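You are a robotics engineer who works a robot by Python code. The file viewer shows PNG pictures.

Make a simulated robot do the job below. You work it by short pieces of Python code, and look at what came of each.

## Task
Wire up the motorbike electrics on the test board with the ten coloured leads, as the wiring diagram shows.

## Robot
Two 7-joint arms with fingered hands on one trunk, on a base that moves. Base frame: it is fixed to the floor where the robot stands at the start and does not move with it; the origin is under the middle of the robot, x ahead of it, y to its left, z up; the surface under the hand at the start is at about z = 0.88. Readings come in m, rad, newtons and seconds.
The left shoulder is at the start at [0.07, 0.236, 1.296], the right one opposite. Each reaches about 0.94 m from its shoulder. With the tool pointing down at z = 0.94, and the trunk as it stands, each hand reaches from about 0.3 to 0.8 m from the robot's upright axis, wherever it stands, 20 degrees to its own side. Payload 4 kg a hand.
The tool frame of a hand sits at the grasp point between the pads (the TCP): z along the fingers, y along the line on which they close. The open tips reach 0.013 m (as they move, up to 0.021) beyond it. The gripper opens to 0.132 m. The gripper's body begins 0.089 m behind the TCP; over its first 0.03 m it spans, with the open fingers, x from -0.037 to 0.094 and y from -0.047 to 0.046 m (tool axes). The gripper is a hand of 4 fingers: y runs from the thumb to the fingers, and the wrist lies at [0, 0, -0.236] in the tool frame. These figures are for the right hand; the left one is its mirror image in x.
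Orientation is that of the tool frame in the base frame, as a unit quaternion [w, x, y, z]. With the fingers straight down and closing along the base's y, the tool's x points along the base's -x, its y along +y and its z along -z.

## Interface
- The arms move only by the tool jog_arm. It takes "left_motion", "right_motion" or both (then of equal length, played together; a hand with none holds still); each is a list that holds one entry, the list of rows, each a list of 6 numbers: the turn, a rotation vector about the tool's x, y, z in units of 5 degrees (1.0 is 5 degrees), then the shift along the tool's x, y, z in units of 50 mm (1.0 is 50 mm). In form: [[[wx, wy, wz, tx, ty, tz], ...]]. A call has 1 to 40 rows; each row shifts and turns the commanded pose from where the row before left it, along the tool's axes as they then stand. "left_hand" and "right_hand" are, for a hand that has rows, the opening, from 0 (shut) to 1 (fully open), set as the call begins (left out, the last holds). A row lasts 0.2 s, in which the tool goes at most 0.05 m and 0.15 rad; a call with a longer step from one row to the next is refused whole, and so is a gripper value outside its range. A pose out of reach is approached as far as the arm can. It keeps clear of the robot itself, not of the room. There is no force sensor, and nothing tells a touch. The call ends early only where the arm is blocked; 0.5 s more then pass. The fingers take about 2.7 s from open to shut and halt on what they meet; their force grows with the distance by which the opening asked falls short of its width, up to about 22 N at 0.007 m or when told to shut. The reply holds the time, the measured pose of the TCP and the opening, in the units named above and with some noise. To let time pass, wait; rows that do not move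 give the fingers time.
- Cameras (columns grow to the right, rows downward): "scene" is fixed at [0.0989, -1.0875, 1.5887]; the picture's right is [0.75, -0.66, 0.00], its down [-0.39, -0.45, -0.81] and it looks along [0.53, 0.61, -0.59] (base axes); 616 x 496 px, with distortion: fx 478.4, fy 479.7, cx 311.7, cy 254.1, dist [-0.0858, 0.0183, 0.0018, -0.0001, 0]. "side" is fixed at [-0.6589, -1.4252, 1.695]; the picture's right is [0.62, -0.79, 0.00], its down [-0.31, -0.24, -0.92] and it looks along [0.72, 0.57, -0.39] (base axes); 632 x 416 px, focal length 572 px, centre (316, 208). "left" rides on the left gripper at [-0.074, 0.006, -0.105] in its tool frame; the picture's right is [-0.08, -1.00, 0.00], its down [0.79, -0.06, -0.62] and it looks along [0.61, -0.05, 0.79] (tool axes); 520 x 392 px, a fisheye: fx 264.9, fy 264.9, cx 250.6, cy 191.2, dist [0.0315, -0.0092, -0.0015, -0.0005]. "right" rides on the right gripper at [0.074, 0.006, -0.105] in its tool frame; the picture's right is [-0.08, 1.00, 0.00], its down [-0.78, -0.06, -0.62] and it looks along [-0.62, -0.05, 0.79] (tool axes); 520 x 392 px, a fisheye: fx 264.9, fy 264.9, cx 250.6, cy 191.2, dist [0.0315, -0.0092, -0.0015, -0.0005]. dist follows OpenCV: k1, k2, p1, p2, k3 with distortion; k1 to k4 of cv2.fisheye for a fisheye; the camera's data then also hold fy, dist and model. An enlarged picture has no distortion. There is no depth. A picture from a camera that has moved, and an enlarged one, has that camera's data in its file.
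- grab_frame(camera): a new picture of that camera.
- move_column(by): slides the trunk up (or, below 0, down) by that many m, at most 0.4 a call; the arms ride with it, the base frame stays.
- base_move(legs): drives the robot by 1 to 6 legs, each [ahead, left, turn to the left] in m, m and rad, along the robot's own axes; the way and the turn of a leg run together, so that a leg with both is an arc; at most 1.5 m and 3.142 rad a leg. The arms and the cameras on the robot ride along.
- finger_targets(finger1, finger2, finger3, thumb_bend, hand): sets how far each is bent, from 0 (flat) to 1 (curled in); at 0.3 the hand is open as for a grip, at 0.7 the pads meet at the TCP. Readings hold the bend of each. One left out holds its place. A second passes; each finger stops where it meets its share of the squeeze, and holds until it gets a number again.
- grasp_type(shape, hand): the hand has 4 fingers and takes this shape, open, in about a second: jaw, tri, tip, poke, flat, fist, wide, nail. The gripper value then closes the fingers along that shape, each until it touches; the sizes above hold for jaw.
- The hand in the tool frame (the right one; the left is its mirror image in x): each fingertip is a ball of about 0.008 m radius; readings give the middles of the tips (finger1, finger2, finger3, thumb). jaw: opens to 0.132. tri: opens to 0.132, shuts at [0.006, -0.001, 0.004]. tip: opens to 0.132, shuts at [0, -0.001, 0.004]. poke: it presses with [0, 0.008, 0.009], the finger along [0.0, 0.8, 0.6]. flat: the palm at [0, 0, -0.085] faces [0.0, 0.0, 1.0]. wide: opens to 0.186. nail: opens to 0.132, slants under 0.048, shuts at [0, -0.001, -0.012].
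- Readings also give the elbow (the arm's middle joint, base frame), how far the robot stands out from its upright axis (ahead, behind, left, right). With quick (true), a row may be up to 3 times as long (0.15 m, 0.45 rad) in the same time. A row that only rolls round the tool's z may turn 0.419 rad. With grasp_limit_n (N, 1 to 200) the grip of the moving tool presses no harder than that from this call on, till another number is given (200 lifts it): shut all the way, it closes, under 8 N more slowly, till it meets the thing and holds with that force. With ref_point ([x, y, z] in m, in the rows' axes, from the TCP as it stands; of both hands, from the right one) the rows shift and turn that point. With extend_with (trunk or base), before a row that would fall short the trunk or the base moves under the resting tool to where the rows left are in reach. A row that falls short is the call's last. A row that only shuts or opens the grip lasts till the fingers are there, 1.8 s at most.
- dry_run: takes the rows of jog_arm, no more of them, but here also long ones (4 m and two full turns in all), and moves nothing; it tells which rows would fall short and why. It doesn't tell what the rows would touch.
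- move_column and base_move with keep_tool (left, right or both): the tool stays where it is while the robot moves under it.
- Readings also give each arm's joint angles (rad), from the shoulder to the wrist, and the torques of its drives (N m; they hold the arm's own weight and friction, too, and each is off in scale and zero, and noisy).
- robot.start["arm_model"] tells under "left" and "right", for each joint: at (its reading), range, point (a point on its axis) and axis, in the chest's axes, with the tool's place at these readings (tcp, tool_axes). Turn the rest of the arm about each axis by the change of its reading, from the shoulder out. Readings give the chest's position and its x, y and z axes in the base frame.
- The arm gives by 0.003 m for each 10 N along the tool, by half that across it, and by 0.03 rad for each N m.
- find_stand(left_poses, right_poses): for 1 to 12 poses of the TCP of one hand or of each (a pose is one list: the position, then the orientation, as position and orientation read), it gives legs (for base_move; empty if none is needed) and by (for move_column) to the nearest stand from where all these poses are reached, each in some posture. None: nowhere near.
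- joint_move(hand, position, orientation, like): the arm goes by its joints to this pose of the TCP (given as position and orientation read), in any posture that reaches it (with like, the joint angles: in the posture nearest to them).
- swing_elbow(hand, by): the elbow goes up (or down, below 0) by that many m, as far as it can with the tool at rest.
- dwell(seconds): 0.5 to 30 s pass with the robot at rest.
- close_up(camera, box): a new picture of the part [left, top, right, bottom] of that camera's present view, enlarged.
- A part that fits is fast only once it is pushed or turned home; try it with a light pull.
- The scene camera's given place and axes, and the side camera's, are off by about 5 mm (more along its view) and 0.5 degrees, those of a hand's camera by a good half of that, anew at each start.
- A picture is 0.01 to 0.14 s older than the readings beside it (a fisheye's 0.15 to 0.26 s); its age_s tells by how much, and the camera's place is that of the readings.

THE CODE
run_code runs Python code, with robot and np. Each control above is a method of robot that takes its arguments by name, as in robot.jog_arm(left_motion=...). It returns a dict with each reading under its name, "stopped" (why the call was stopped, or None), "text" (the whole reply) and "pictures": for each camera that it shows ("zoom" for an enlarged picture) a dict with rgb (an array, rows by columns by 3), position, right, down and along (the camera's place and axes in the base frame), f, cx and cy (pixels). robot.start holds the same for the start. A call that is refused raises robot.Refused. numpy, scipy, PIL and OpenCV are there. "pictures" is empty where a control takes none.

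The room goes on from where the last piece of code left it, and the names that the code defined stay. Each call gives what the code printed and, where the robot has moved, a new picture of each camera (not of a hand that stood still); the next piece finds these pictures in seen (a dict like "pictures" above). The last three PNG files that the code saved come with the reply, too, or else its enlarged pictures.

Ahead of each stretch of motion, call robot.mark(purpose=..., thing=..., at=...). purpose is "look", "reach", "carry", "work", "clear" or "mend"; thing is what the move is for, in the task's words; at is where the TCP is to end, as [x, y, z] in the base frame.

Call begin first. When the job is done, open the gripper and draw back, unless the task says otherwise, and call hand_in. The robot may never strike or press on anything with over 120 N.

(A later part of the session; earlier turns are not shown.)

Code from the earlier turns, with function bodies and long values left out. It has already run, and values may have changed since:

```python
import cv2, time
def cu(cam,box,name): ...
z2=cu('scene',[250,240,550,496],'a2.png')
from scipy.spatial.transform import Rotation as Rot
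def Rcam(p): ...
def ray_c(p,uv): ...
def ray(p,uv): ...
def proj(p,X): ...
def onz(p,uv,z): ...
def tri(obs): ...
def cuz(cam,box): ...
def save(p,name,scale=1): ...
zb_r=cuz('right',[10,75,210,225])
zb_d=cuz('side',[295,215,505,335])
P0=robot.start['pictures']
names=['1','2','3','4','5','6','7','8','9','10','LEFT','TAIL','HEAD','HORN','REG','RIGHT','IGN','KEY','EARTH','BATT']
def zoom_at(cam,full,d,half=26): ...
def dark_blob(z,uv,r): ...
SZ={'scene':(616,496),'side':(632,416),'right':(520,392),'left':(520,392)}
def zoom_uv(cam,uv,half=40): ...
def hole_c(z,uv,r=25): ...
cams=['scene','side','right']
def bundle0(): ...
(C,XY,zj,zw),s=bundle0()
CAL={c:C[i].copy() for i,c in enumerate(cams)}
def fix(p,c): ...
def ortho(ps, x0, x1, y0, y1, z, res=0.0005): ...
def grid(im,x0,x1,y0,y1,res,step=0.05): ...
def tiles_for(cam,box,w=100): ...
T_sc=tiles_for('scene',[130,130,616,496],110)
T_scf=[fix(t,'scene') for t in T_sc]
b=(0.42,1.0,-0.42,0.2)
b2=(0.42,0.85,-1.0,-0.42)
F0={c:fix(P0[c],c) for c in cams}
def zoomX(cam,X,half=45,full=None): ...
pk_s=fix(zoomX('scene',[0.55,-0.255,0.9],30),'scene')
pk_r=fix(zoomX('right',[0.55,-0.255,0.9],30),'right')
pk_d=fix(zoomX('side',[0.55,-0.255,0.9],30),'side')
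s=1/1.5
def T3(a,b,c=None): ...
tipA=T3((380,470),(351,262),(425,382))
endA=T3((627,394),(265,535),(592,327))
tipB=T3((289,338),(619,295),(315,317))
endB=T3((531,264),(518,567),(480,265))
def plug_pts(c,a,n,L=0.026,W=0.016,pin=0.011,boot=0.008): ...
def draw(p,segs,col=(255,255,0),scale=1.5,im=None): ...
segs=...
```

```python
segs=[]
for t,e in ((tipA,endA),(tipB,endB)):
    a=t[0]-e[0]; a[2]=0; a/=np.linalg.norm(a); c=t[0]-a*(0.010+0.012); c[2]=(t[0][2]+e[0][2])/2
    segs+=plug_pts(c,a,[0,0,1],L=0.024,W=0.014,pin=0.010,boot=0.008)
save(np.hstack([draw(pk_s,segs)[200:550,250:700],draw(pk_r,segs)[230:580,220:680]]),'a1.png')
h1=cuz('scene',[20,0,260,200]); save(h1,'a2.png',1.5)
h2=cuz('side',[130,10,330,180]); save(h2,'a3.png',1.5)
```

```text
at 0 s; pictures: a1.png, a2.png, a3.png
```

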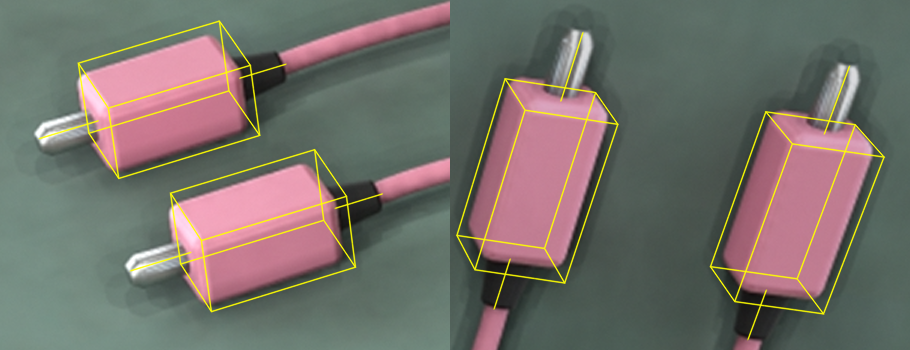

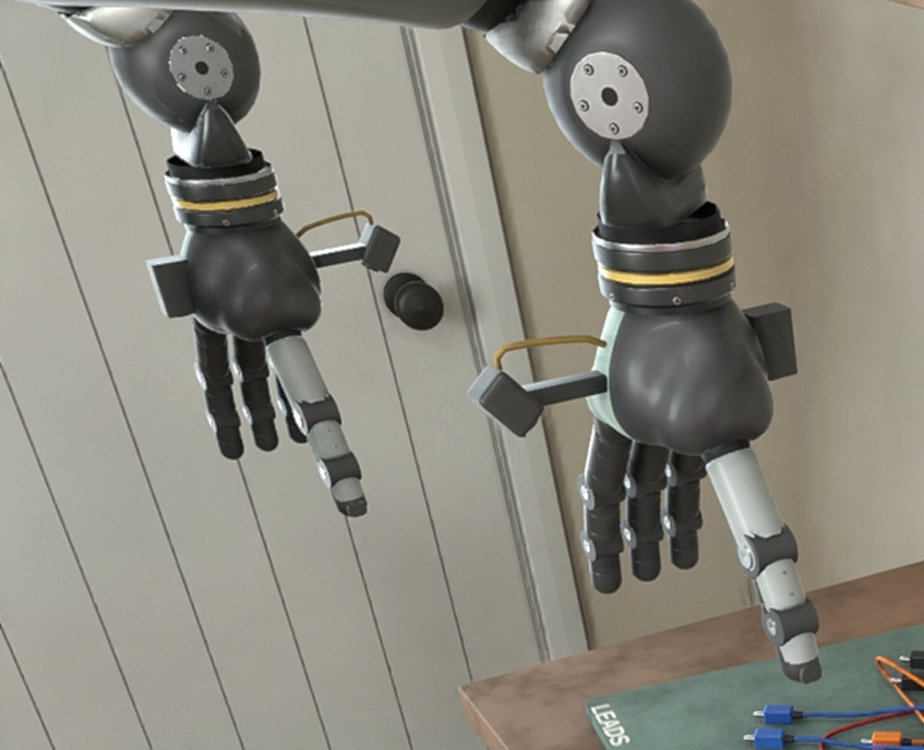

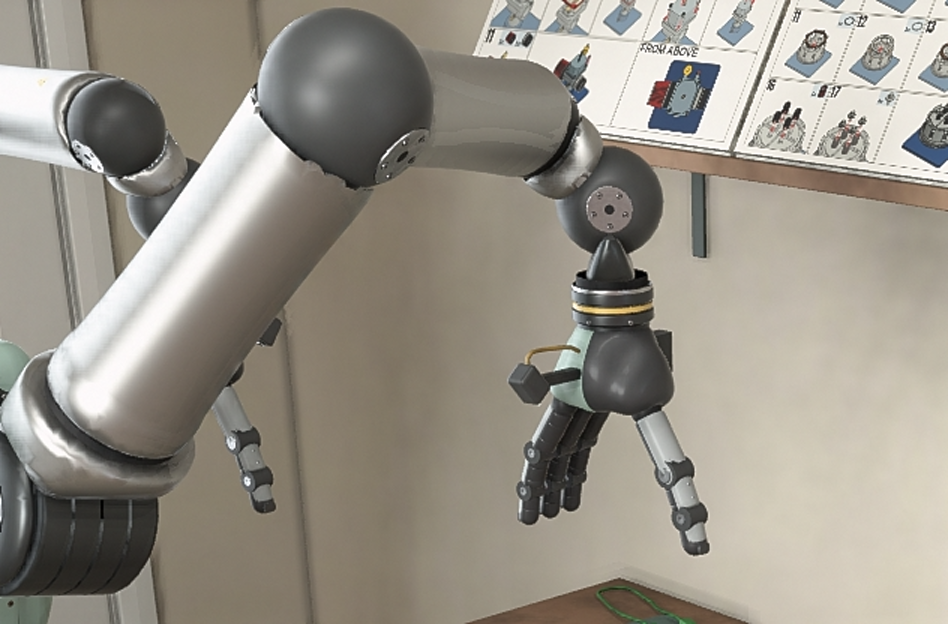

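```python
e1=fix(cuz('side',[140,0,620,320]),'side'); save(e1,'a1.png',1.6)
e2=fix(cuz('scene',[100,0,616,420]),'scene'); save(e2,'a2.png',1.6)
e3=fix(cuz('right',[60,40,460,392]),'right'); save(e3,'a3.png',1.6)
```

```text
at 0 s; pictures: a1.png, a2.png, a3.png
```

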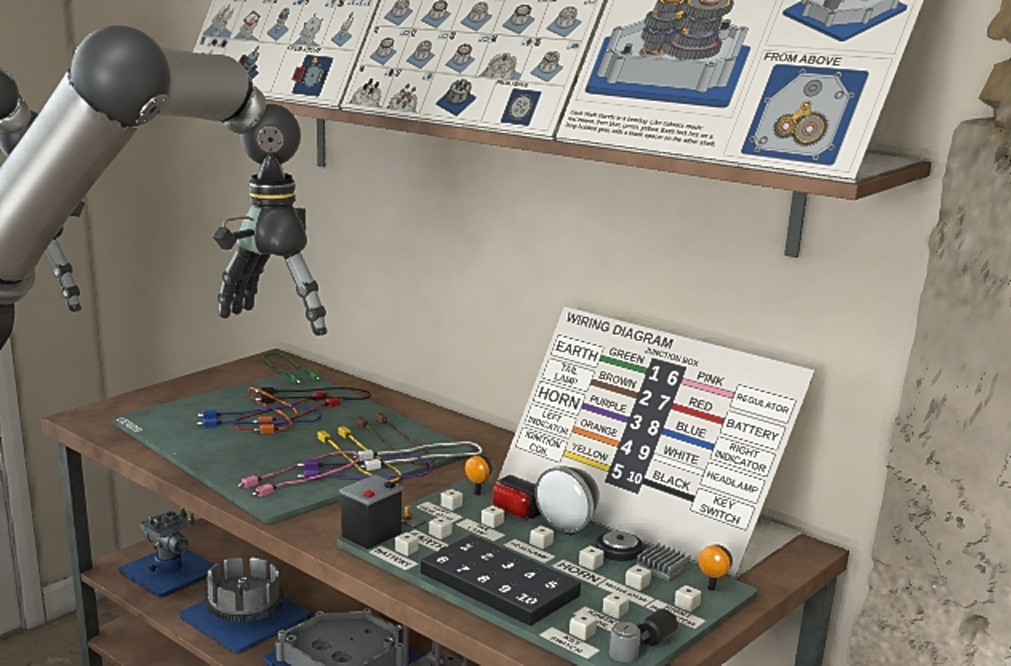

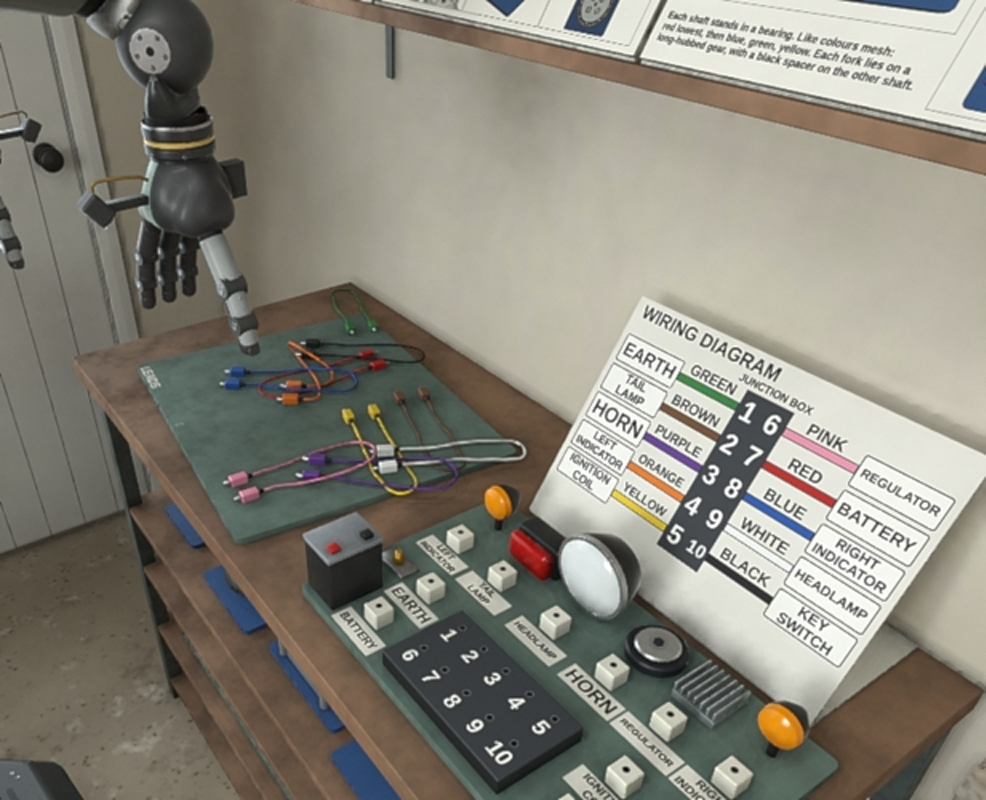

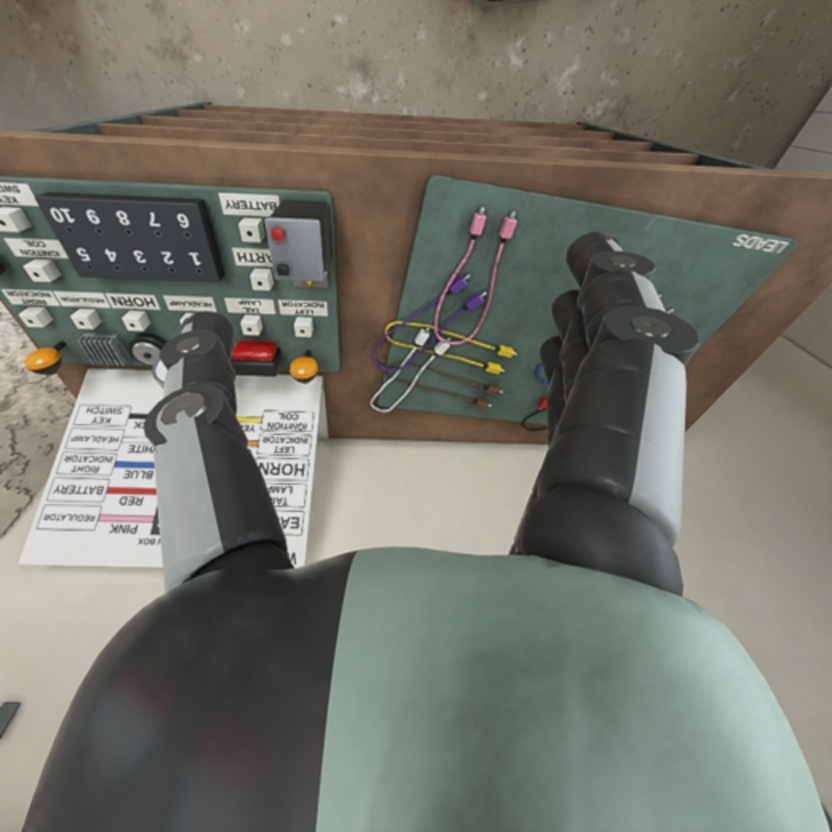

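```python
def TT(*o): return tri([(p,np.array(u)/1.6) for p,u in o])
print('table FL',TT((e1,(42,418)),(e2,(74,358))))
print('table BL',TT((e1,(277,348)),(e2,(349,283))))
print('table BR',TT((e1,(848,551)),(e2,(982,688))))
print('diag TL',TT((e1,(565,307)),(e2,(643,297))))
print('diag TR',TT((e1,(814,369)),(e3,(20,563))))
print('shelf front pt',TT((e1,(556,139)),(e2,(640,62))))
print('bracket bottom',TT((e1,(321,166)),(e2,(391,77))))
print('mat FR',TT((e1,(268,523)),(e2,(240,541)),(e3,(432,177))))
print('mat FL',TT((e1,(108,419)),(e2,(138,369)),(e3,(795,240))))
print('ind L',TT((e1,(477,470)),(e2,(499,503)),(e3,(303,369))))
print('ind R',TT((e1,(713,561)),(e2,(781,727)),(e3,(42,362))))
print('lamp',TT((e1,(562,500)),(e2,(592,576))))
print('batt red',TT((e1,(368,492)),(e2,(334,547)),(e3,(277,235))))
# z2 (scene) / zb_d (side) corners
z2f=fix(z2,'scene'); zdf=fix(zb_d,'side'); zrf=fix(zb_r,'right')
for n,a,b in [('batt top FL',(32,77),(15,86)),('batt top FR',(78,110),(61,108)),('batt top BR',(114,84),(106,88)),('batt bot FR',(76,157),(65,177)),('jb FR top',(235,328),(294,265)),('jb FR bot',(235,344),(294,283)),('board FL',(32,135),(12,163)),('board BR',(590,317),(620,235)),('key top',(362,410),(429,291)),('coil',(420,394),(477,287)),('tail',(268,88),(262,98)),('lamp top',(330,74),(335,56)),('horn',(401,187),(421,157))]:
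    print(n,tri([(z2f,a),(zdf,b)]))
print('shelf R',onz(e1,np.array([857,181])/1.6,1.39),onz(e1,np.array([931,161])/1.6,1.39))
print('table FR',onz(F0['side'],(437,342),0.88))
```

```text
table FL (array([0.5552, 0.2992, 0.8702]), [0.8, 0.8])
table BL (array([1.0906, 0.2055, 0.8836]), [0.24, 0.24])
table BR (array([ 0.9591, -1.0301,  0.8689]), [0.23, 0.23])
diag TL (array([ 0.9671, -0.5394,  1.1419]), [0.21, 0.21])
diag TR (array([ 0.9183, -0.955 ,  1.1415]), [1.37, 1.37])
shelf front pt (array([ 0.8073, -0.5959,  1.4303]), [0.53, 0.53])
bracket bottom (array([1.101 , 0.0836, 1.277 ]), [0.18, 0.18])
mat FR (array([ 0.4964, -0.3191,  0.8762]), [1.19, 2.52, 1.61])
mat FL (array([0.6139, 0.1791, 0.8772]), [4.57, 2.35, 2.41])
ind L (array([ 0.7478, -0.5268,  0.9319]), [1.35, 0.39, 1.62])
ind R (array([ 0.6991, -0.9309,  0.9325]), [1.81, 2.13, 3.36])
lamp (array([ 0.7214, -0.6905,  0.939 ]), [1.0, 1.0])
batt red (array([ 0.5172, -0.4954,  0.9709]), [0.87, 0.72, 0.21])
batt top FL (array([ 0.5043, -0.4545,  0.9693]), [1.88, 1.88])
batt top FR (array([ 0.5207, -0.5046,  0.9509]), [7.42, 7.42])
batt top BR (array([ 0.5665, -0.5176,  0.9635]), [0.51, 0.51])
batt bot FR (array([ 0.5175, -0.5067,  0.8806]), [2.24, 2.24])
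jb FR top (array([ 0.4764, -0.7878,  0.9079]), [1.13, 1.13])
jb FR bot (array([ 0.473 , -0.7916,  0.8926]), [0.44, 0.44])
board FL (array([ 0.4979, -0.4541,  0.8876]), [1.19, 1.19])
board BR (array([ 0.7356, -0.9808,  0.8881]), [0.28, 0.28])
key top (array([ 0.4886, -0.9104,  0.9229]), [0.12, 0.12])
coil (array([ 0.5453, -0.9282,  0.9057]), [0.07, 0.07])
tail (array([ 0.7304, -0.5959,  0.9144]), [0.88, 0.88])
lamp top (array([ 0.728 , -0.6772,  0.9863]), [2.1, 2.1])
horn (array([ 0.7192, -0.7848,  0.9115]), [0.22, 0.22])
shelf R [ 0.9791 -0.9552  1.39  ] [ 1.1976 -0.9906  1.39  ]
table FR [ 0.3959 -0.9604  0.88  ]
at 0 s; pictures: none, as the robot has not moved
```

```python
TH=np.arctan2(*(XY[0]-XY[4]+XY[5]-XY[9])[::-1])-np.pi/2; print(np.degrees(TH))
RT=Rot.from_euler('z',TH).as_matrix()
def W(u,v,z): return RT@np.array([u,v,z],float)
def U(X): return np.array(X)@RT
SOCK={k:np.r_[XY[i],zj] for i,k in enumerate(names)}
for k in names: print(k,U(SOCK[k]))
def orthoT(ps,u0,u1,v0,v1,z,res=0.0005):
    xs=np.arange(u1,u0,-res); ys=np.arange(v1,v0,-res)
    Xg,Yg=np.meshgrid(xs,ys,indexing='ij'); P=np.c_[Xg.ravel(),Yg.ravel(),np.full(Xg.size,z)]@RT.T
    out=np.zeros(Xg.shape+(3,),np.uint8)
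    for p in ps:
        uv=proj(p,P).reshape(Xg.shape+(2,)).astype(np.float32); H,W_=p['rgb'].shape[:2]
        front=(((P-p['position'])@p['along'])>0).reshape(Xg.shape)
        m=(uv[...,0]>1)&(uv[...,0]<W_-2)&(uv[...,1]>1)&(uv[...,1]<H-2)&front
        im=cv2.remap(p['rgb'],uv[...,0],uv[...,1],cv2.INTER_CUBIC); out[m]=im[m]
    return grid(out,u0,u1,v0,v1,res)
save(orthoT(T_scf,0.5,1.1,-0.4,0.4,0.888,0.0007),'a1.png')
T_r=[fix(t,'right') for t in tiles_for('right',[230,80,400,260],90)]
save(orthoT(T_r,0.5,1.1,-0.4,0.1,0.888,0.0006),'a2.png')
q=fix(zoomX('side',[0.85,0.0,0.9],50),'side'); save(q,'a3.png',1.6)
```

```text
-7.0344611443787235
1 [ 0.6525 -0.5599  0.9115]
2 [ 0.6526 -0.5961  0.9115]
3 [ 0.6526 -0.6324  0.9115]
4 [ 0.6526 -0.6688  0.9115]
5 [ 0.6526 -0.705   0.9115]
6 [ 0.6022 -0.5599  0.9115]
7 [ 0.6022 -0.5962  0.9115]
8 [ 0.6021 -0.6325  0.9115]
9 [ 0.6022 -0.6687  0.9115]
10 [ 0.6022 -0.705   0.9115]
LEFT [ 0.7483 -0.4309  0.9115]
TAIL [ 0.7483 -0.5115  0.9115]
HEAD [ 0.7483 -0.6023  0.9115]
HORN [ 0.7481 -0.6879  0.9115]
REG [ 0.7482 -0.7634  0.9115]
RIGHT [ 0.7482 -0.839   0.9115]
IGN [ 0.6676 -0.7836  0.9115]
KEY [ 0.5971 -0.7836  0.9115]
EARTH [ 0.6677 -0.4813  0.9115]
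BATT [ 0.5972 -0.4813  0.9115]
at 0 s; pictures: a1.png, a2.png, a3.png
```

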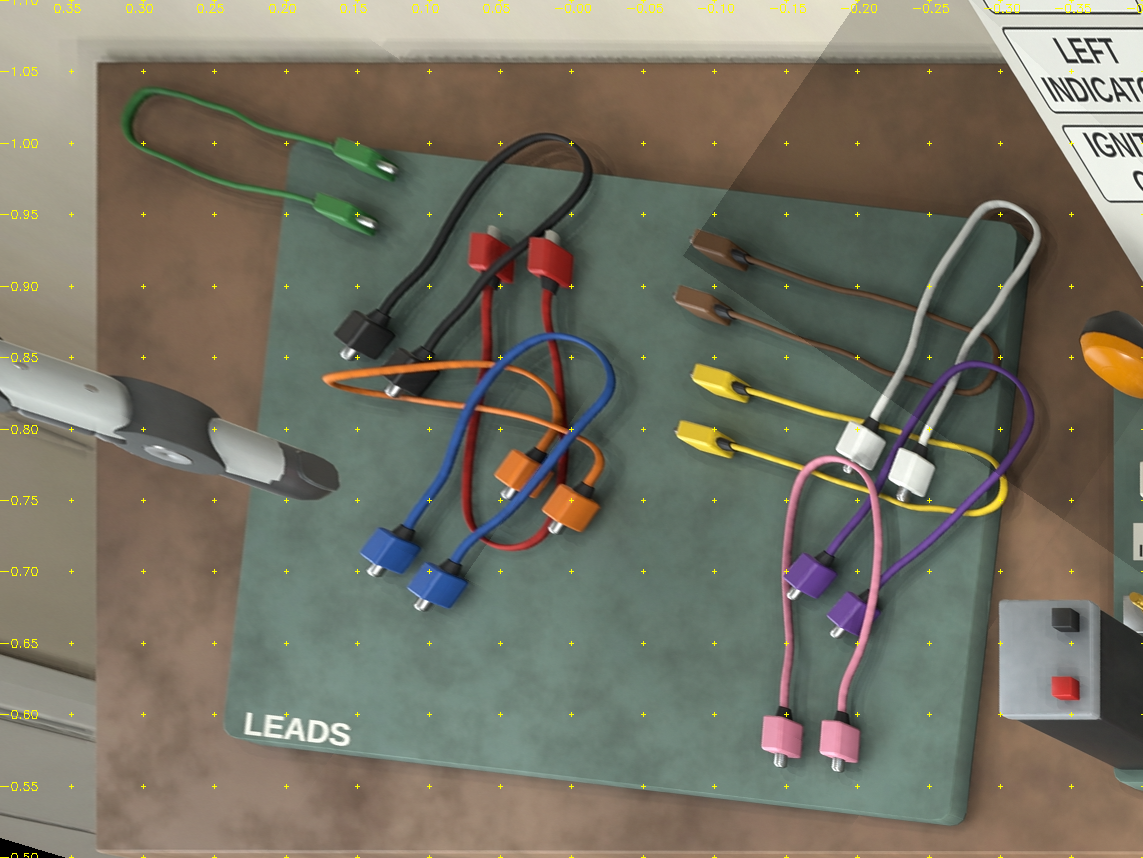

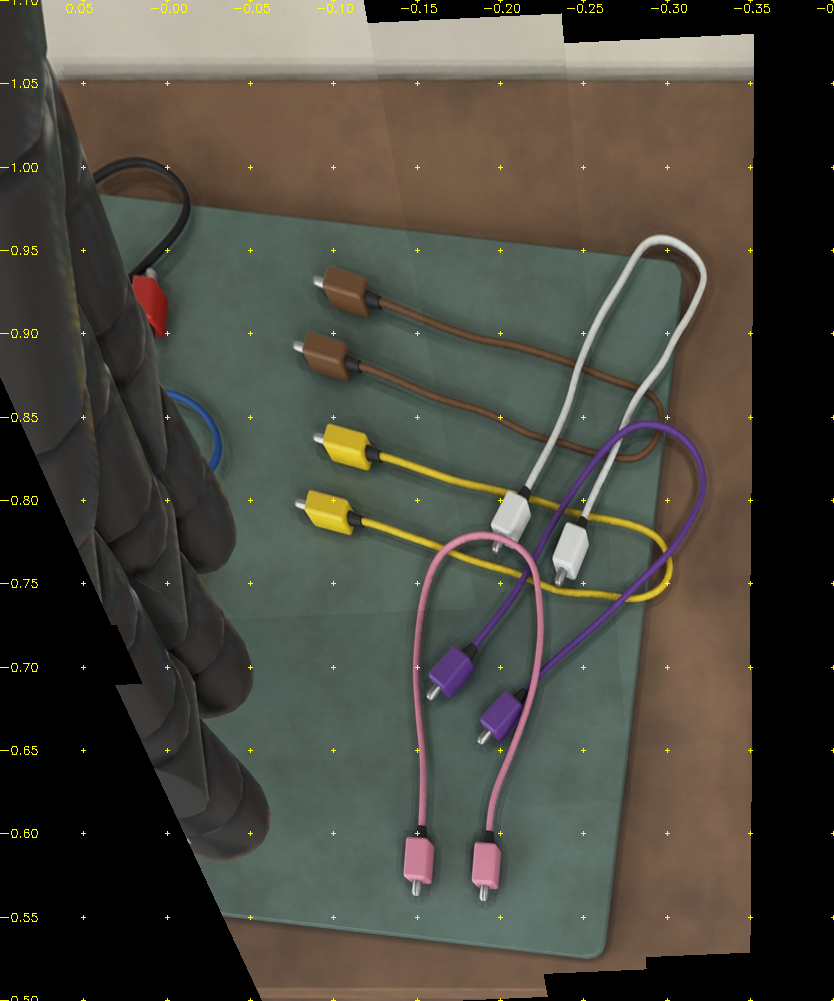

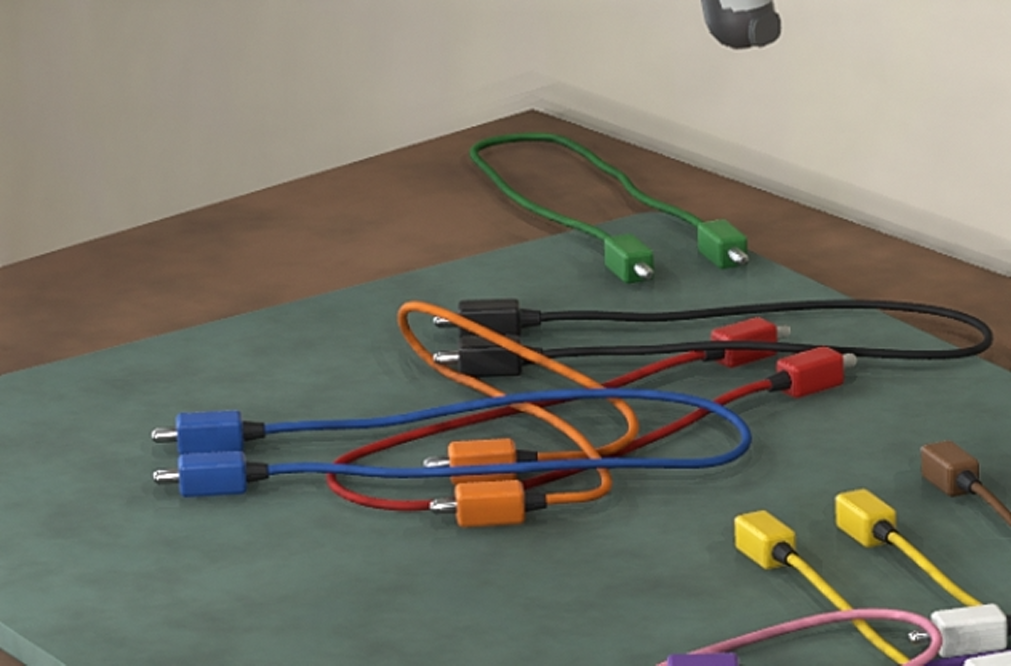

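```python
ST=dict(robot.start)
def upd(r):
    global ST
    for k,v in r.items():
        if k not in('pictures',): ST[k]=v
    return r
robot.mark(purpose='reach',thing='pink lead',at=[0.55,-0.26,0.9])
r=upd(robot.grasp_type(shape='tip',hand='right'))
print(r['text'])
```

```text
time_s: 0.9
left_position: [0.4053, 0.058, 1.1848]
left_orientation: [-0.001, 0.0, 1.0, 0.0]
left_opening: 0.1319
left_shape: jaw
left_bend: [0.3, 0.3, 0.3, 0.3]
left_fingertips: [[-0.0232, 0.0736, 0.0047], [0.0003, 0.0742, 0.0046], [0.0229, 0.0735, 0.0045], [-0.0005, -0.076, 0.004]]
left_joint angles: [2.217, 0.403, -1.642, 2.039, -1.461, 0.611, -1.492]
left_joint torques: [16.58, -0.16, 8.3, -2.29, 0.26, -0.26, -0.11]
left_elbow: [0.3337, 0.3408, 1.4925]
right_position: [0.4625, -0.3743, 1.2201]
right_orientation: [-0.001, 0.0, 1.0, 0.001]
right_opening: 0.1319
right_shape: tip
right_bend: [0.04, 0.3, 0.04, 0.25]
right_fingertips: [[0.0219, 0.1002, -0.0098], [0.0002, 0.0739, 0.0055], [-0.0231, 0.1, -0.0097], [-0.0002, -0.0759, 0.0038]]
right_joint angles: [-0.246, 2.463, 0.365, 1.88, -1.22, 0.799, 0.745]
right_joint torques: [11.74, 7.9, 7.36, -7.12, 0.16, 0.02, -0.03]
right_elbow: [0.1685, -0.4456, 1.557]
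trunk travel left (down, up): [-0.775, 0.165]
robot x, y, heading: [-0.0031, -0.0044, -0.001]
stands out: [0.518, 0.288, 0.403, 0.529]
chest position: [0.0033, -0.002, 1.2965]
chest axes: [[1.0, 0.0, -0.003], [0.0, 1.0, 0.0009], [0.003, -0.0009, 1.0]]
at 1 s; pictures: scene, side
```

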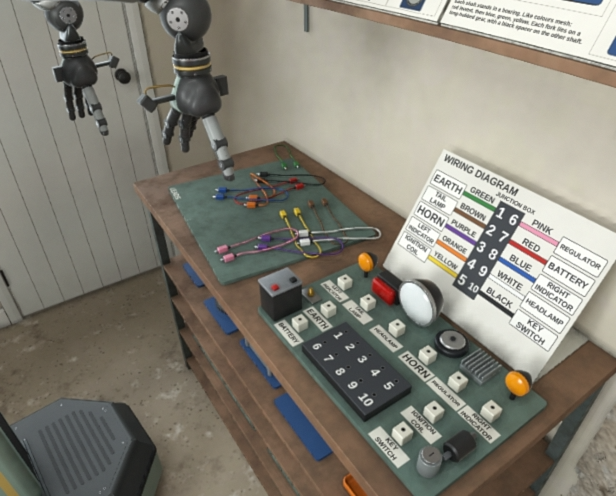

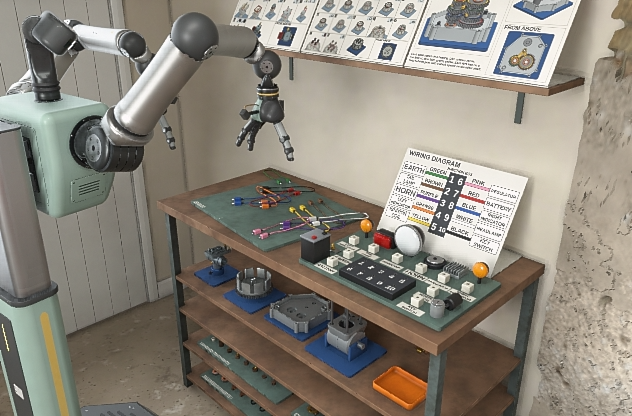

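```python
r=upd(robot.finger_targets(finger1=1.0,finger2=0.6,finger3=1.0,thumb_bend=0.6,hand='right'))
print({k:r[k] for k in r if k.startswith('right_') and ('bend' in k or 'finger' in k or 'open' in k or 'shape' in k)})
save(fix(cuz('side',[220,70,320,180]),'side'),'a1.png',1.3)
save(fix(cuz('scene',[120,40,280,200]),'scene'),'a2.png',1.3)
g=robot.grab_frame(camera='right')['pictures']['right']; save(g,'a3.png',1.5)
```

```text
{'right_opening': 0.0457, 'right_shape': 'fingers', 'right_bend': [0.57, 0.58, 0.57, 0.6], 'right_fingertips': [[0.0231, 0.0227, 0.0155], [-0.0001, 0.0263, 0.0071], [-0.0231, 0.0224, 0.0154], [0.0004, -0.0319, 0.0062]]}
at 3 s; pictures: scene, right, side, a1.png, a2.png, a3.png
```

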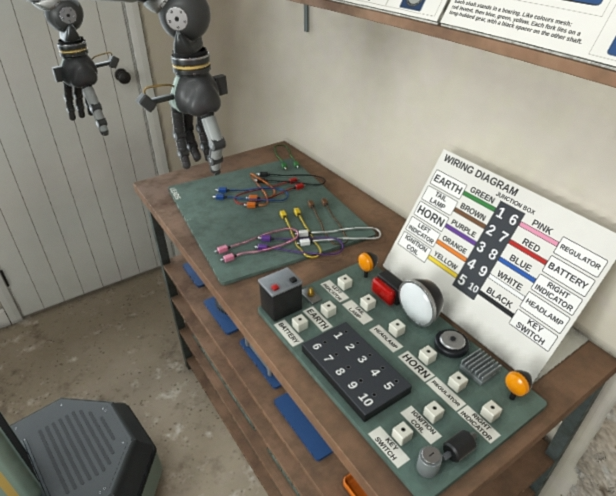

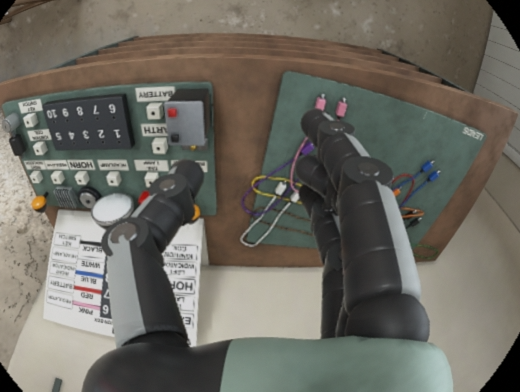

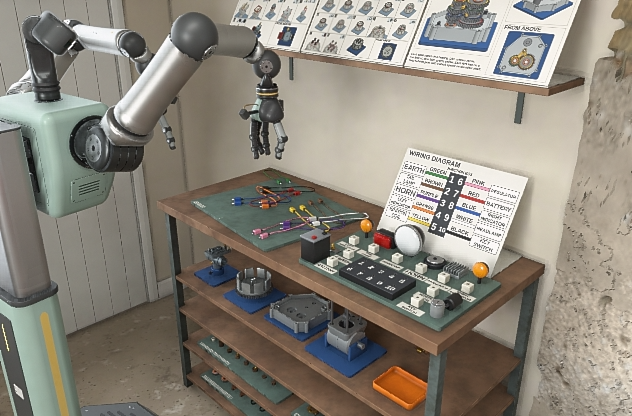

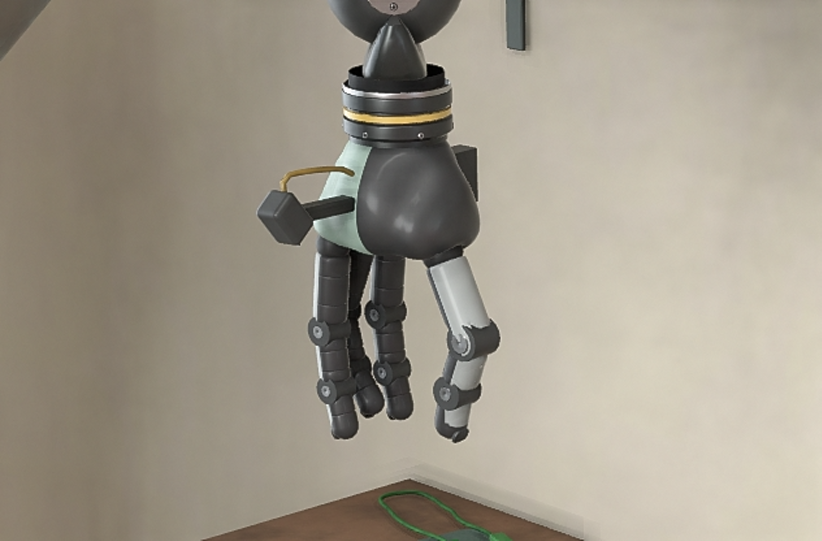

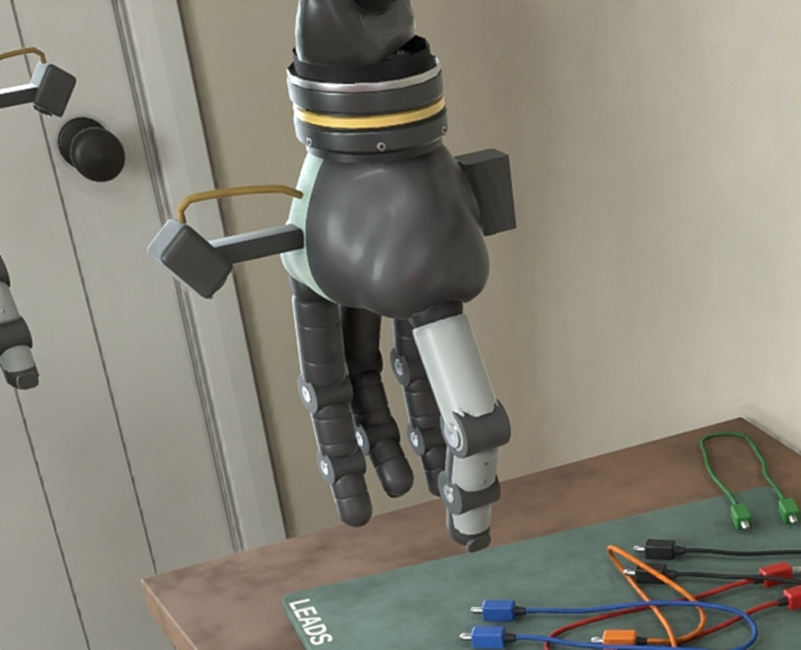

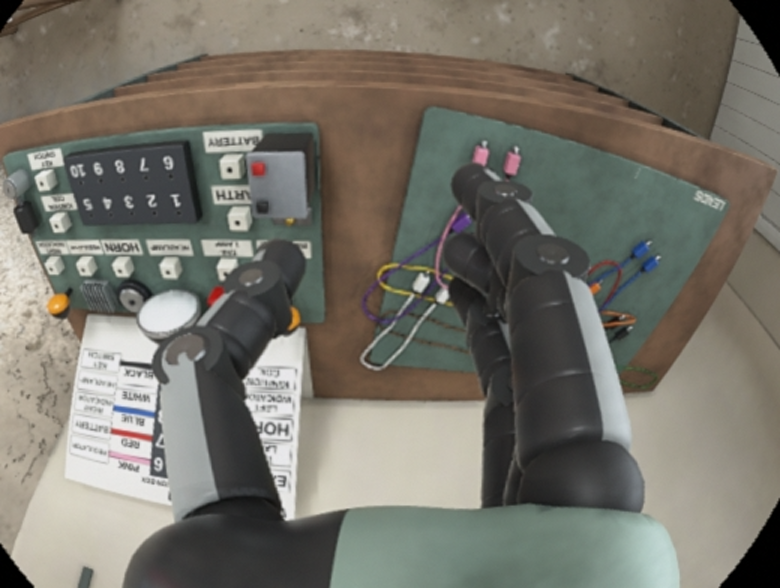

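```python
def fing(r,h): print(h,r['time_s'],r[h+'_opening'],r[h+'_shape'],r[h+'_bend'],r[h+'_fingertips'])
r=upd(robot.dwell(seconds=1.0)); fing(r,'right')
```

```text
right 4.0 0.0181 fingers [0.74, 0.6, 0.74, 0.6] [[0.0225, -0.0034, 0.0049], [0.0002, 0.0255, 0.005], [-0.0234, -0.0028, 0.0048], [0.0, -0.0275, 0.0039]]
at 4 s; pictures: scene, right, side
```

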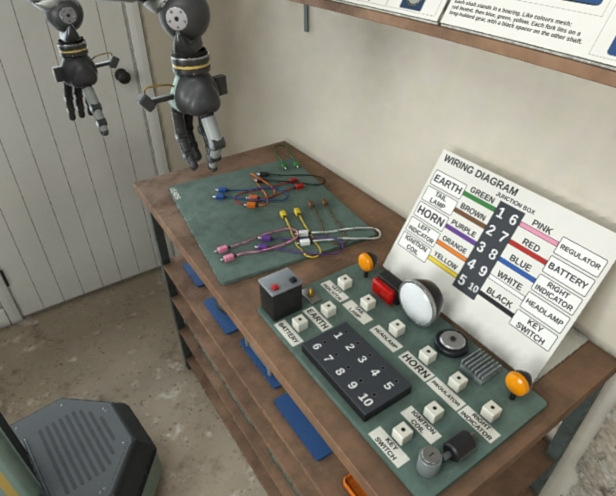

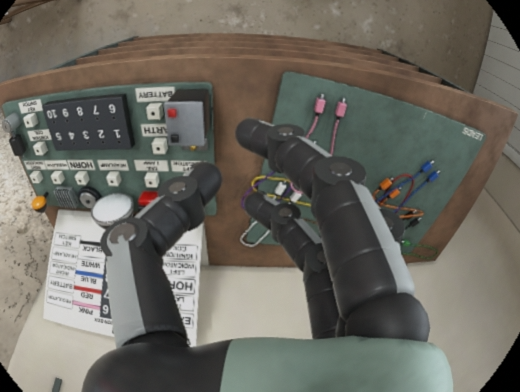

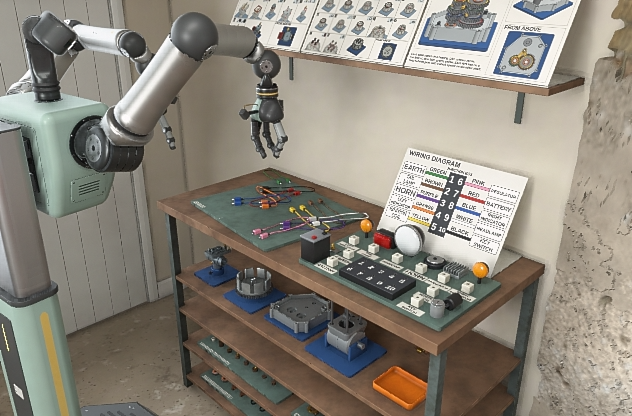

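```python
r=upd(robot.dwell(seconds=2.0)); fing(r,'right')
save(fix(cuz('side',[220,70,320,180]),'side'),'a1.png',1.3)
save(fix(cuz('scene',[120,40,280,200]),'scene'),'a2.png',1.3)
g=robot.grab_frame(camera='right')['pictures']['right']; save(g,'a3.png',1.5)
```

```text
right 6.0 0.0167 fingers [0.87, 0.6, 0.87, 0.6] [[0.023, -0.0194, -0.0166], [0.0002, 0.0255, 0.005], [-0.023, -0.0206, -0.0163], [0.0, -0.0275, 0.0039]]
at 6 s; pictures: scene, side, a1.png, a2.png, a3.png
```

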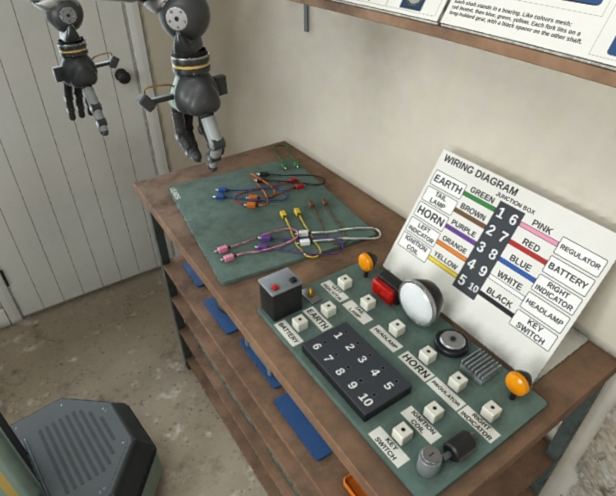

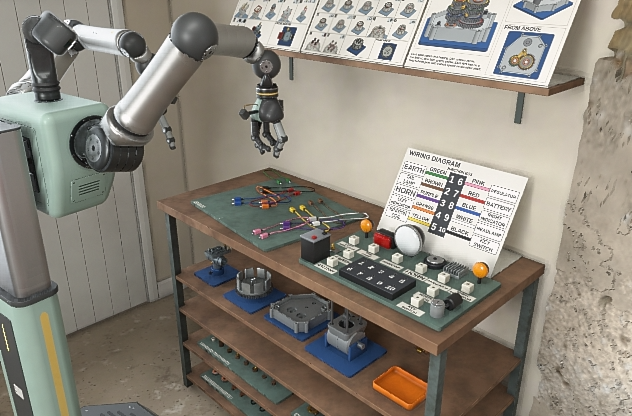

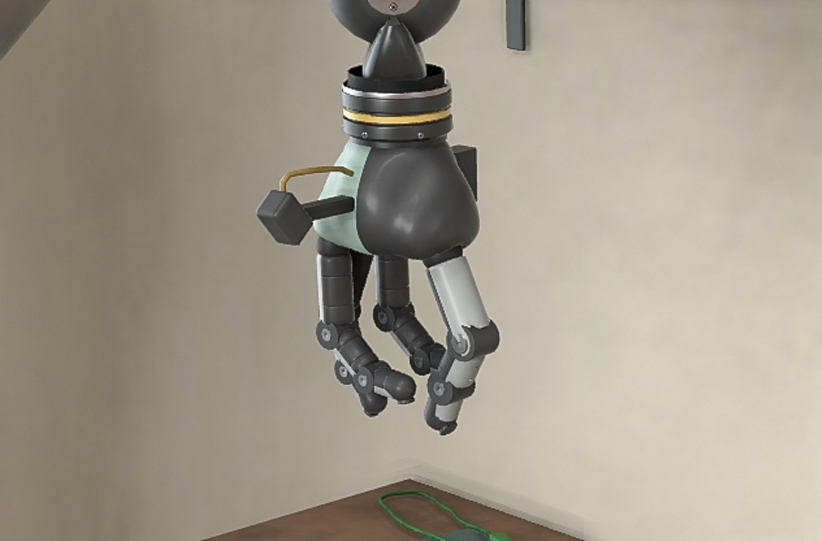

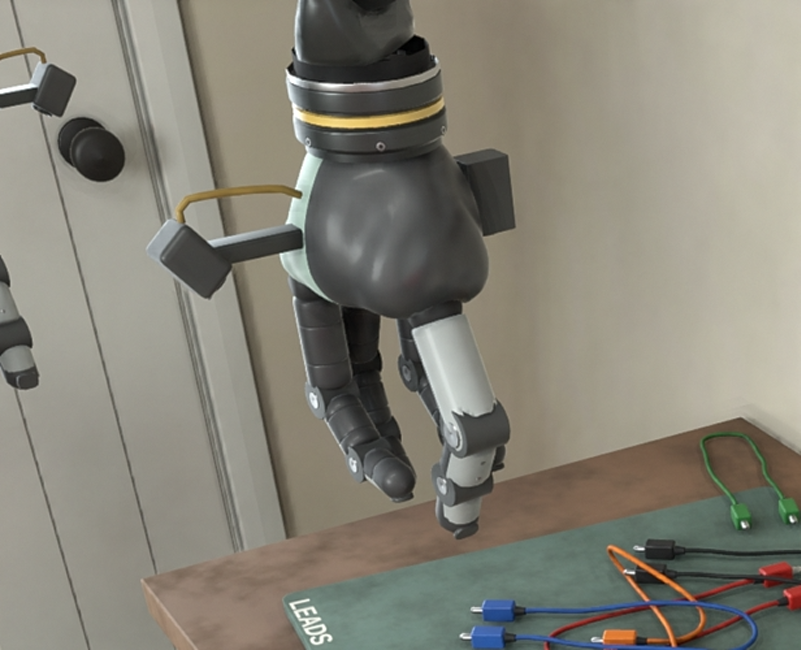

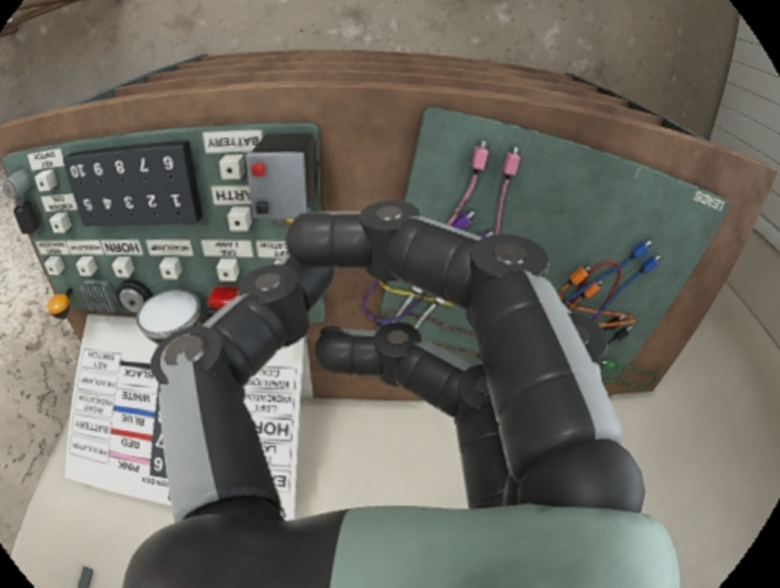

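```python
AM=robot.start['arm_model']
def skew(a): return np.array([[0,-a[2],a[1]],[a[2],0,-a[0]],[-a[1],a[0],0]])
class Arm:
    def __init__(s,h):
        m=AM[h]; s.h=h; s.q0=np.array(m['at']); s.rng=np.array(m['range']); s.p=np.array(m['point']); s.a=np.array(m['axis']); s.a/=np.linalg.norm(s.a,axis=1,keepdims=True)
        s.tcp=np.array(m['tcp']); R=np.array(m['tool_axes']).T; u,_,vt=np.linalg.svd(R); s.R=u@vt
        s.K=[skew(a) for a in s.a]; s.K2=[k@k for k in s.K]
    def fk(s,q):
        R=np.eye(3); t=np.zeros(3); P=[];A=[]
        for i in range(7):
            P.append(R@s.p[i]+t); A.append(R@s.a[i]); d=q[i]-s.q0[i]
            Ri=np.eye(3)+np.sin(d)*s.K[i]+(1-np.cos(d))*s.K2[i]
            t=t+R@(s.p[i]-Ri@s.p[i]); R=R@Ri
        return R@s.tcp+t,R@s.R,np.array(P),np.array(A)
    def ik(s,p,R,q,it=60,center=0.05):
        q=np.array(q,float); lo,hi=s.rng[:,0]+0.03,s.rng[:,1]-0.03; mid=(lo+hi)/2; hw=(hi-lo)/2
        for k in range(it):
            x,Rx,P,A=s.fk(q); e=np.r_[p-x,0.25*cv2.Rodrigues(R@Rx.T)[0].ravel()]
            J=np.vstack([np.cross(A,x-P).T,0.25*A.T]); n=np.linalg.norm(e)
            if n<2e-4 and (k>it*0.5 or center==0): break
            w=np.ones(7)
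            for _ in range(3):
                Jw=J*w; Ji=Jw.T@np.linalg.inv(Jw@Jw.T+(1e-5+0.02*n*n)*np.eye(6))
                g=-center*((q-mid)/hw)**5*3*w if k<it*0.8 else np.zeros(7)
                dq=Ji@e+(g-Ji@(Jw@g)); dq*=w
                bad=((q+dq>hi)&(dq>0)&(q>hi-1e-6))|((q+dq<lo)&(dq<0)&(q<lo+1e-6))
                if not bad.any(): break
                w[bad]=0
            m=np.abs(dq).max()
            if m>0.4: dq*=0.4/m
            q=np.clip(q+dq,lo,hi)
        x,Rx,P,A=s.fk(q); e=np.r_[p-x,0.25*cv2.Rodrigues(R@Rx.T)[0].ravel()]
        return q,np.linalg.norm(e),np.minimum(q-s.rng[:,0],s.rng[:,1]-q).min()
ARM={h:Arm(h) for h in('left','right')}
def q2R(q): return Rot.from_quat([q[1],q[2],q[3],q[0]]).as_matrix()
def R2q(R): x,y,z,w=Rot.from_matrix(R).as_quat(); return [w,x,y,z]
CS={'right':1,'left':-1}   # camera side along tool x
def dirT(az): return W(np.cos(np.radians(az)),np.sin(np.radians(az)),0)
ZU=np.array([0,0,1.])
def R_from_plug(h,a,n,b):
    # a: pin direction, n: plug face normal on the camera's side, b: angle between fingers and pin
    b=np.radians(b); z=a*np.cos(b)-n*np.sin(b); xc=a*np.sin(b)+n*np.cos(b); x=xc*CS[h]
    return np.c_[x,np.cross(z,x),z]
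def R_pick(h,az,b,roll=0):
    a=dirT(az); R=R_from_plug(h,a,ZU,b)
    if roll:
        y=R[:,1]; R=Rot.from_rotvec(np.cross(y,ZU)*np.radians(roll)).as_matrix()@R
    return R
def R_ins(h,az,b):  # az: direction in which the fingers lean
    return R_from_plug(h,-ZU,-dirT(az),b)
def chest(bu,bv,yaw,z):
    return W(bu,bv,z),Rot.from_euler('z',TH+np.radians(yaw)).as_matrix()
rng_=np.random.default_rng(0)
def ik_all(h,p,R,ch,n=6):
    A=ARM[h]; pc=(p-ch[0])@ch[1]; Rc=ch[1].T@R; out=[]
    seeds=[A.q0,np.array([0.6,0.8,-0.3*(1 if h=='left' else -1),1.2,0,0,0])]+[rng_.uniform(A.rng[:,0],A.rng[:,1])*0.7 for _ in range(n-2)]
    for s_ in seeds:
        q,e,m=A.ik(pc,Rc,s_)
        if e<1e-3: out.append((m,q))
    return sorted(out,key=lambda t:-t[0])
for h in ARM:
    for q in (np.zeros(7),):
        x,R,P,A=ARM[h].fk(q); print(h,x,'\n',R,'\n',P,'\n',A)
t0=time.time()
for h,X in (('right',W(0.65,-0.15,0.895)),('left',W(0.65,0.05,0.895)),('right',W(0.82,-0.15,0.895)),('left',W(0.82,0.05,0.895))):
    for cz in (1.25,1.42):
        ch=chest(0.17,-0.05,0,cz); row=[]
        for az in range(-180,180,30):
            o=ik_all(h,X,R_pick(h,az,35,5),ch,4); row.append(f'{az}:{o[0][0]:.2f}' if o else f'{az}:--')
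        print(h,U(X),cz,' '.join(row))
print(time.time()-t0)
```

```text
left [ 0.0687  0.2359 -0.9422] 
 [[ 0.0001  1.      0.0028]
 [ 1.     -0.0001 -0.001 ]
 [-0.001   0.0028 -1.    ]] 
 [[ 0.0661  0.1634  0.0003]
 [ 0.0662  0.2367  0.0002]
 [ 0.0664  0.2366 -0.104 ]
 [ 0.0985  0.2365 -0.3471]
 [ 0.068   0.2362 -0.6273]
 [ 0.0682  0.2361 -0.7058]
 [ 0.0683  0.236  -0.7608]] 
 [[ 0.     -1.      0.0009]
 [ 1.     -0.      0.0029]
 [-0.0029  0.001   1.    ]
 [-0.     -1.      0.0009]
 [ 1.      0.      0.0029]
 [-0.0001 -1.      0.001 ]
 [-0.0028  0.001   1.    ]]
right [ 0.0688 -0.2351 -0.9416] 
 [[ 0.0001  1.      0.0029]
 [ 1.     -0.0001 -0.0009]
 [-0.0009  0.0029 -1.    ]] 
 [[ 0.0661 -0.1611  0.0006]
 [ 0.0661 -0.2343  0.0007]
 [ 0.0664 -0.2344 -0.1035]
 [ 0.0985 -0.2346 -0.3465]
 [ 0.068  -0.2348 -0.6268]
 [ 0.0681 -0.2349 -0.7052]
 [ 0.0682 -0.2349 -0.7602]] 
 [[ 0.     -1.      0.0009]
 [-1.     -0.     -0.0029]
 [ 0.0029 -0.0008 -1.    ]
 [ 0.     -1.      0.0009]
 [-1.      0.     -0.0029]
 [-0.     -1.      0.0009]
 [ 0.0029 -0.0009 -1.    ]]
right [ 0.65  -0.15   0.895] 1.25 -180:-- -150:-- -120:-- -90:-- -60:-- -30:-- 0:0.24 30:0.17 60:0.36 90:0.65 120:0.37 150:0.16
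right [ 0.65  -0.15   0.895] 1.42 -180:-- -150:-- -120:-- -90:-- -60:-- -30:0.15 0:0.47 30:0.53 60:0.78 90:0.82 120:0.38 150:--
left [0.65  0.05  0.895] 1.25 -180:-- -150:0.16 -120:0.38 -90:0.64 -60:0.36 -30:0.17 0:0.25 30:-- 60:-- 90:-- 120:-- 150:--
left [0.65  0.05  0.895] 1.42 -180:-- -150:0.07 -120:0.38 -90:0.51 -60:0.60 -30:0.61 0:0.49 30:0.19 60:-- 90:-- 120:-- 150:--
right [ 0.82  -0.15   0.895] 1.25 -180:-- -150:-- -120:-- -90:-- -60:-- -30:0.20 0:0.59 30:0.43 60:0.33 90:0.35 120:0.24 150:--
right [ 0.82  -0.15   0.895] 1.42 -180:-- -150:-- -120:-- -90:-- -60:0.12 -30:0.43 0:0.39 30:0.42 60:0.40 90:0.36 120:-- 150:--
left [0.82  0.05  0.895] 1.25 -180:-- -150:-- -120:0.24 -90:0.32 -60:0.33 -30:0.52 0:0.62 30:0.20 60:-- 90:-- 120:-- 150:--
left [0.82  0.05  0.895] 1.42 -180:-- -150:-- -120:-- -90:0.36 -60:0.46 -30:0.82 0:0.41 30:0.43 60:-- 90:-- 120:-- 150:--
4.688870906829834
at 6 s; pictures: none, as the robot has not moved
```

```python
hs=fix(cuz('side',[220,70,320,180]),'side'); hc=fix(cuz('scene',[120,40,280,200]),'scene'); hr=fix(robot.grab_frame(camera='right')['pictures']['right'],'right')
def pose(h,r=None):
    r=r or ST; return np.array(r[h+'_position']),q2R(r[h+'_orientation'])
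p,R=pose('right')
def HT(s=None,c=None,r=None):
    o=[]
    if s: o.append((hs,(np.array(s)+0.5)/1.3-0.5))
    if c: o.append((hc,(np.array(c)+0.5)/1.3-0.5))
    if r: o.append((hr,(np.array(r)+0.5)/1.5-0.5))
    X,e=tri(o); return (X-p)@R,e
print('thumb dist knuckle',HT((440,390),(445,486),(268,283)))
print('thumb mid knuckle',HT((460,347),(453,434),(183,348)))
print('f1 mid knuckle',HT((325,334),(314,402),(520,257)))
print('f1 dist knuckle',HT((366,380),(356,465),(390,211)))
print('cam box centre',HT((286,217),(189,259)))
print('cam box low',HT((296,245),(208,297)))
print('cam box far',HT((257,210),(148,250)))
print('small box',HT((477,148),(508,152)))
print('band',HT((397,115),(366,115)))
print('thumb base',HT((445,258),(435,315)))
print('f1 base',HT((328,248),(310,290)))
pts=np.array(ST['right_fingertips'])@R.T+p
im=cv2.resize(hs['rgb'],None,fx=1.3,fy=1.3)
for X in pts:
    u=(proj(hs,X)+0.5)*1.3; cv2.circle(im,tuple(np.int32(u)),int(0.008*hs['f']*1.3/np.linalg.norm(X-hs['position'])),(255,255,0),1)
save(im,'a1.png')
im=cv2.resize(hc['rgb'],None,fx=1.3,fy=1.3)
for X in pts:
    u=(proj(hc,X)+0.5)*1.3; cv2.circle(im,tuple(np.int32(u)),int(0.008*hc['f']*1.3/np.linalg.norm(X-hc['position'])),(255,255,0),1)
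save(im,'a2.png')
```

```text
thumb dist knuckle (array([ 0.0034, -0.0345, -0.012 ]), [0.57, 0.16, 0.43])
thumb mid knuckle (array([ 0.0056, -0.0519, -0.0414]), [1.27, 0.96, 0.42])
f1 mid knuckle (array([ 0.0246,  0.0333, -0.0359]), [0.63, 1.15, 0.57])
f1 dist knuckle (array([ 0.0247,  0.0039, -0.0147]), [1.12, 0.31, 1.39])
cam box centre (array([ 0.0785,  0.0053, -0.1176]), [0.08, 0.08])
cam box low (array([ 0.0755,  0.0018, -0.1025]), [0.09, 0.09])
cam box far (array([ 0.0902,  0.0148, -0.1217]), [0.48, 0.48])
small box (array([-0.0635, -0.0056, -0.1331]), [0.66, 0.66])
band (array([-0.002 , -0.0025, -0.1596]), [0.69, 0.69])
thumb base (array([-0.004 , -0.0332, -0.0854]), [0.21, 0.21])
f1 base (array([ 0.0172,  0.0351, -0.0835]), [0.73, 0.73])
at 6 s; pictures: a1.png, a2.png
```

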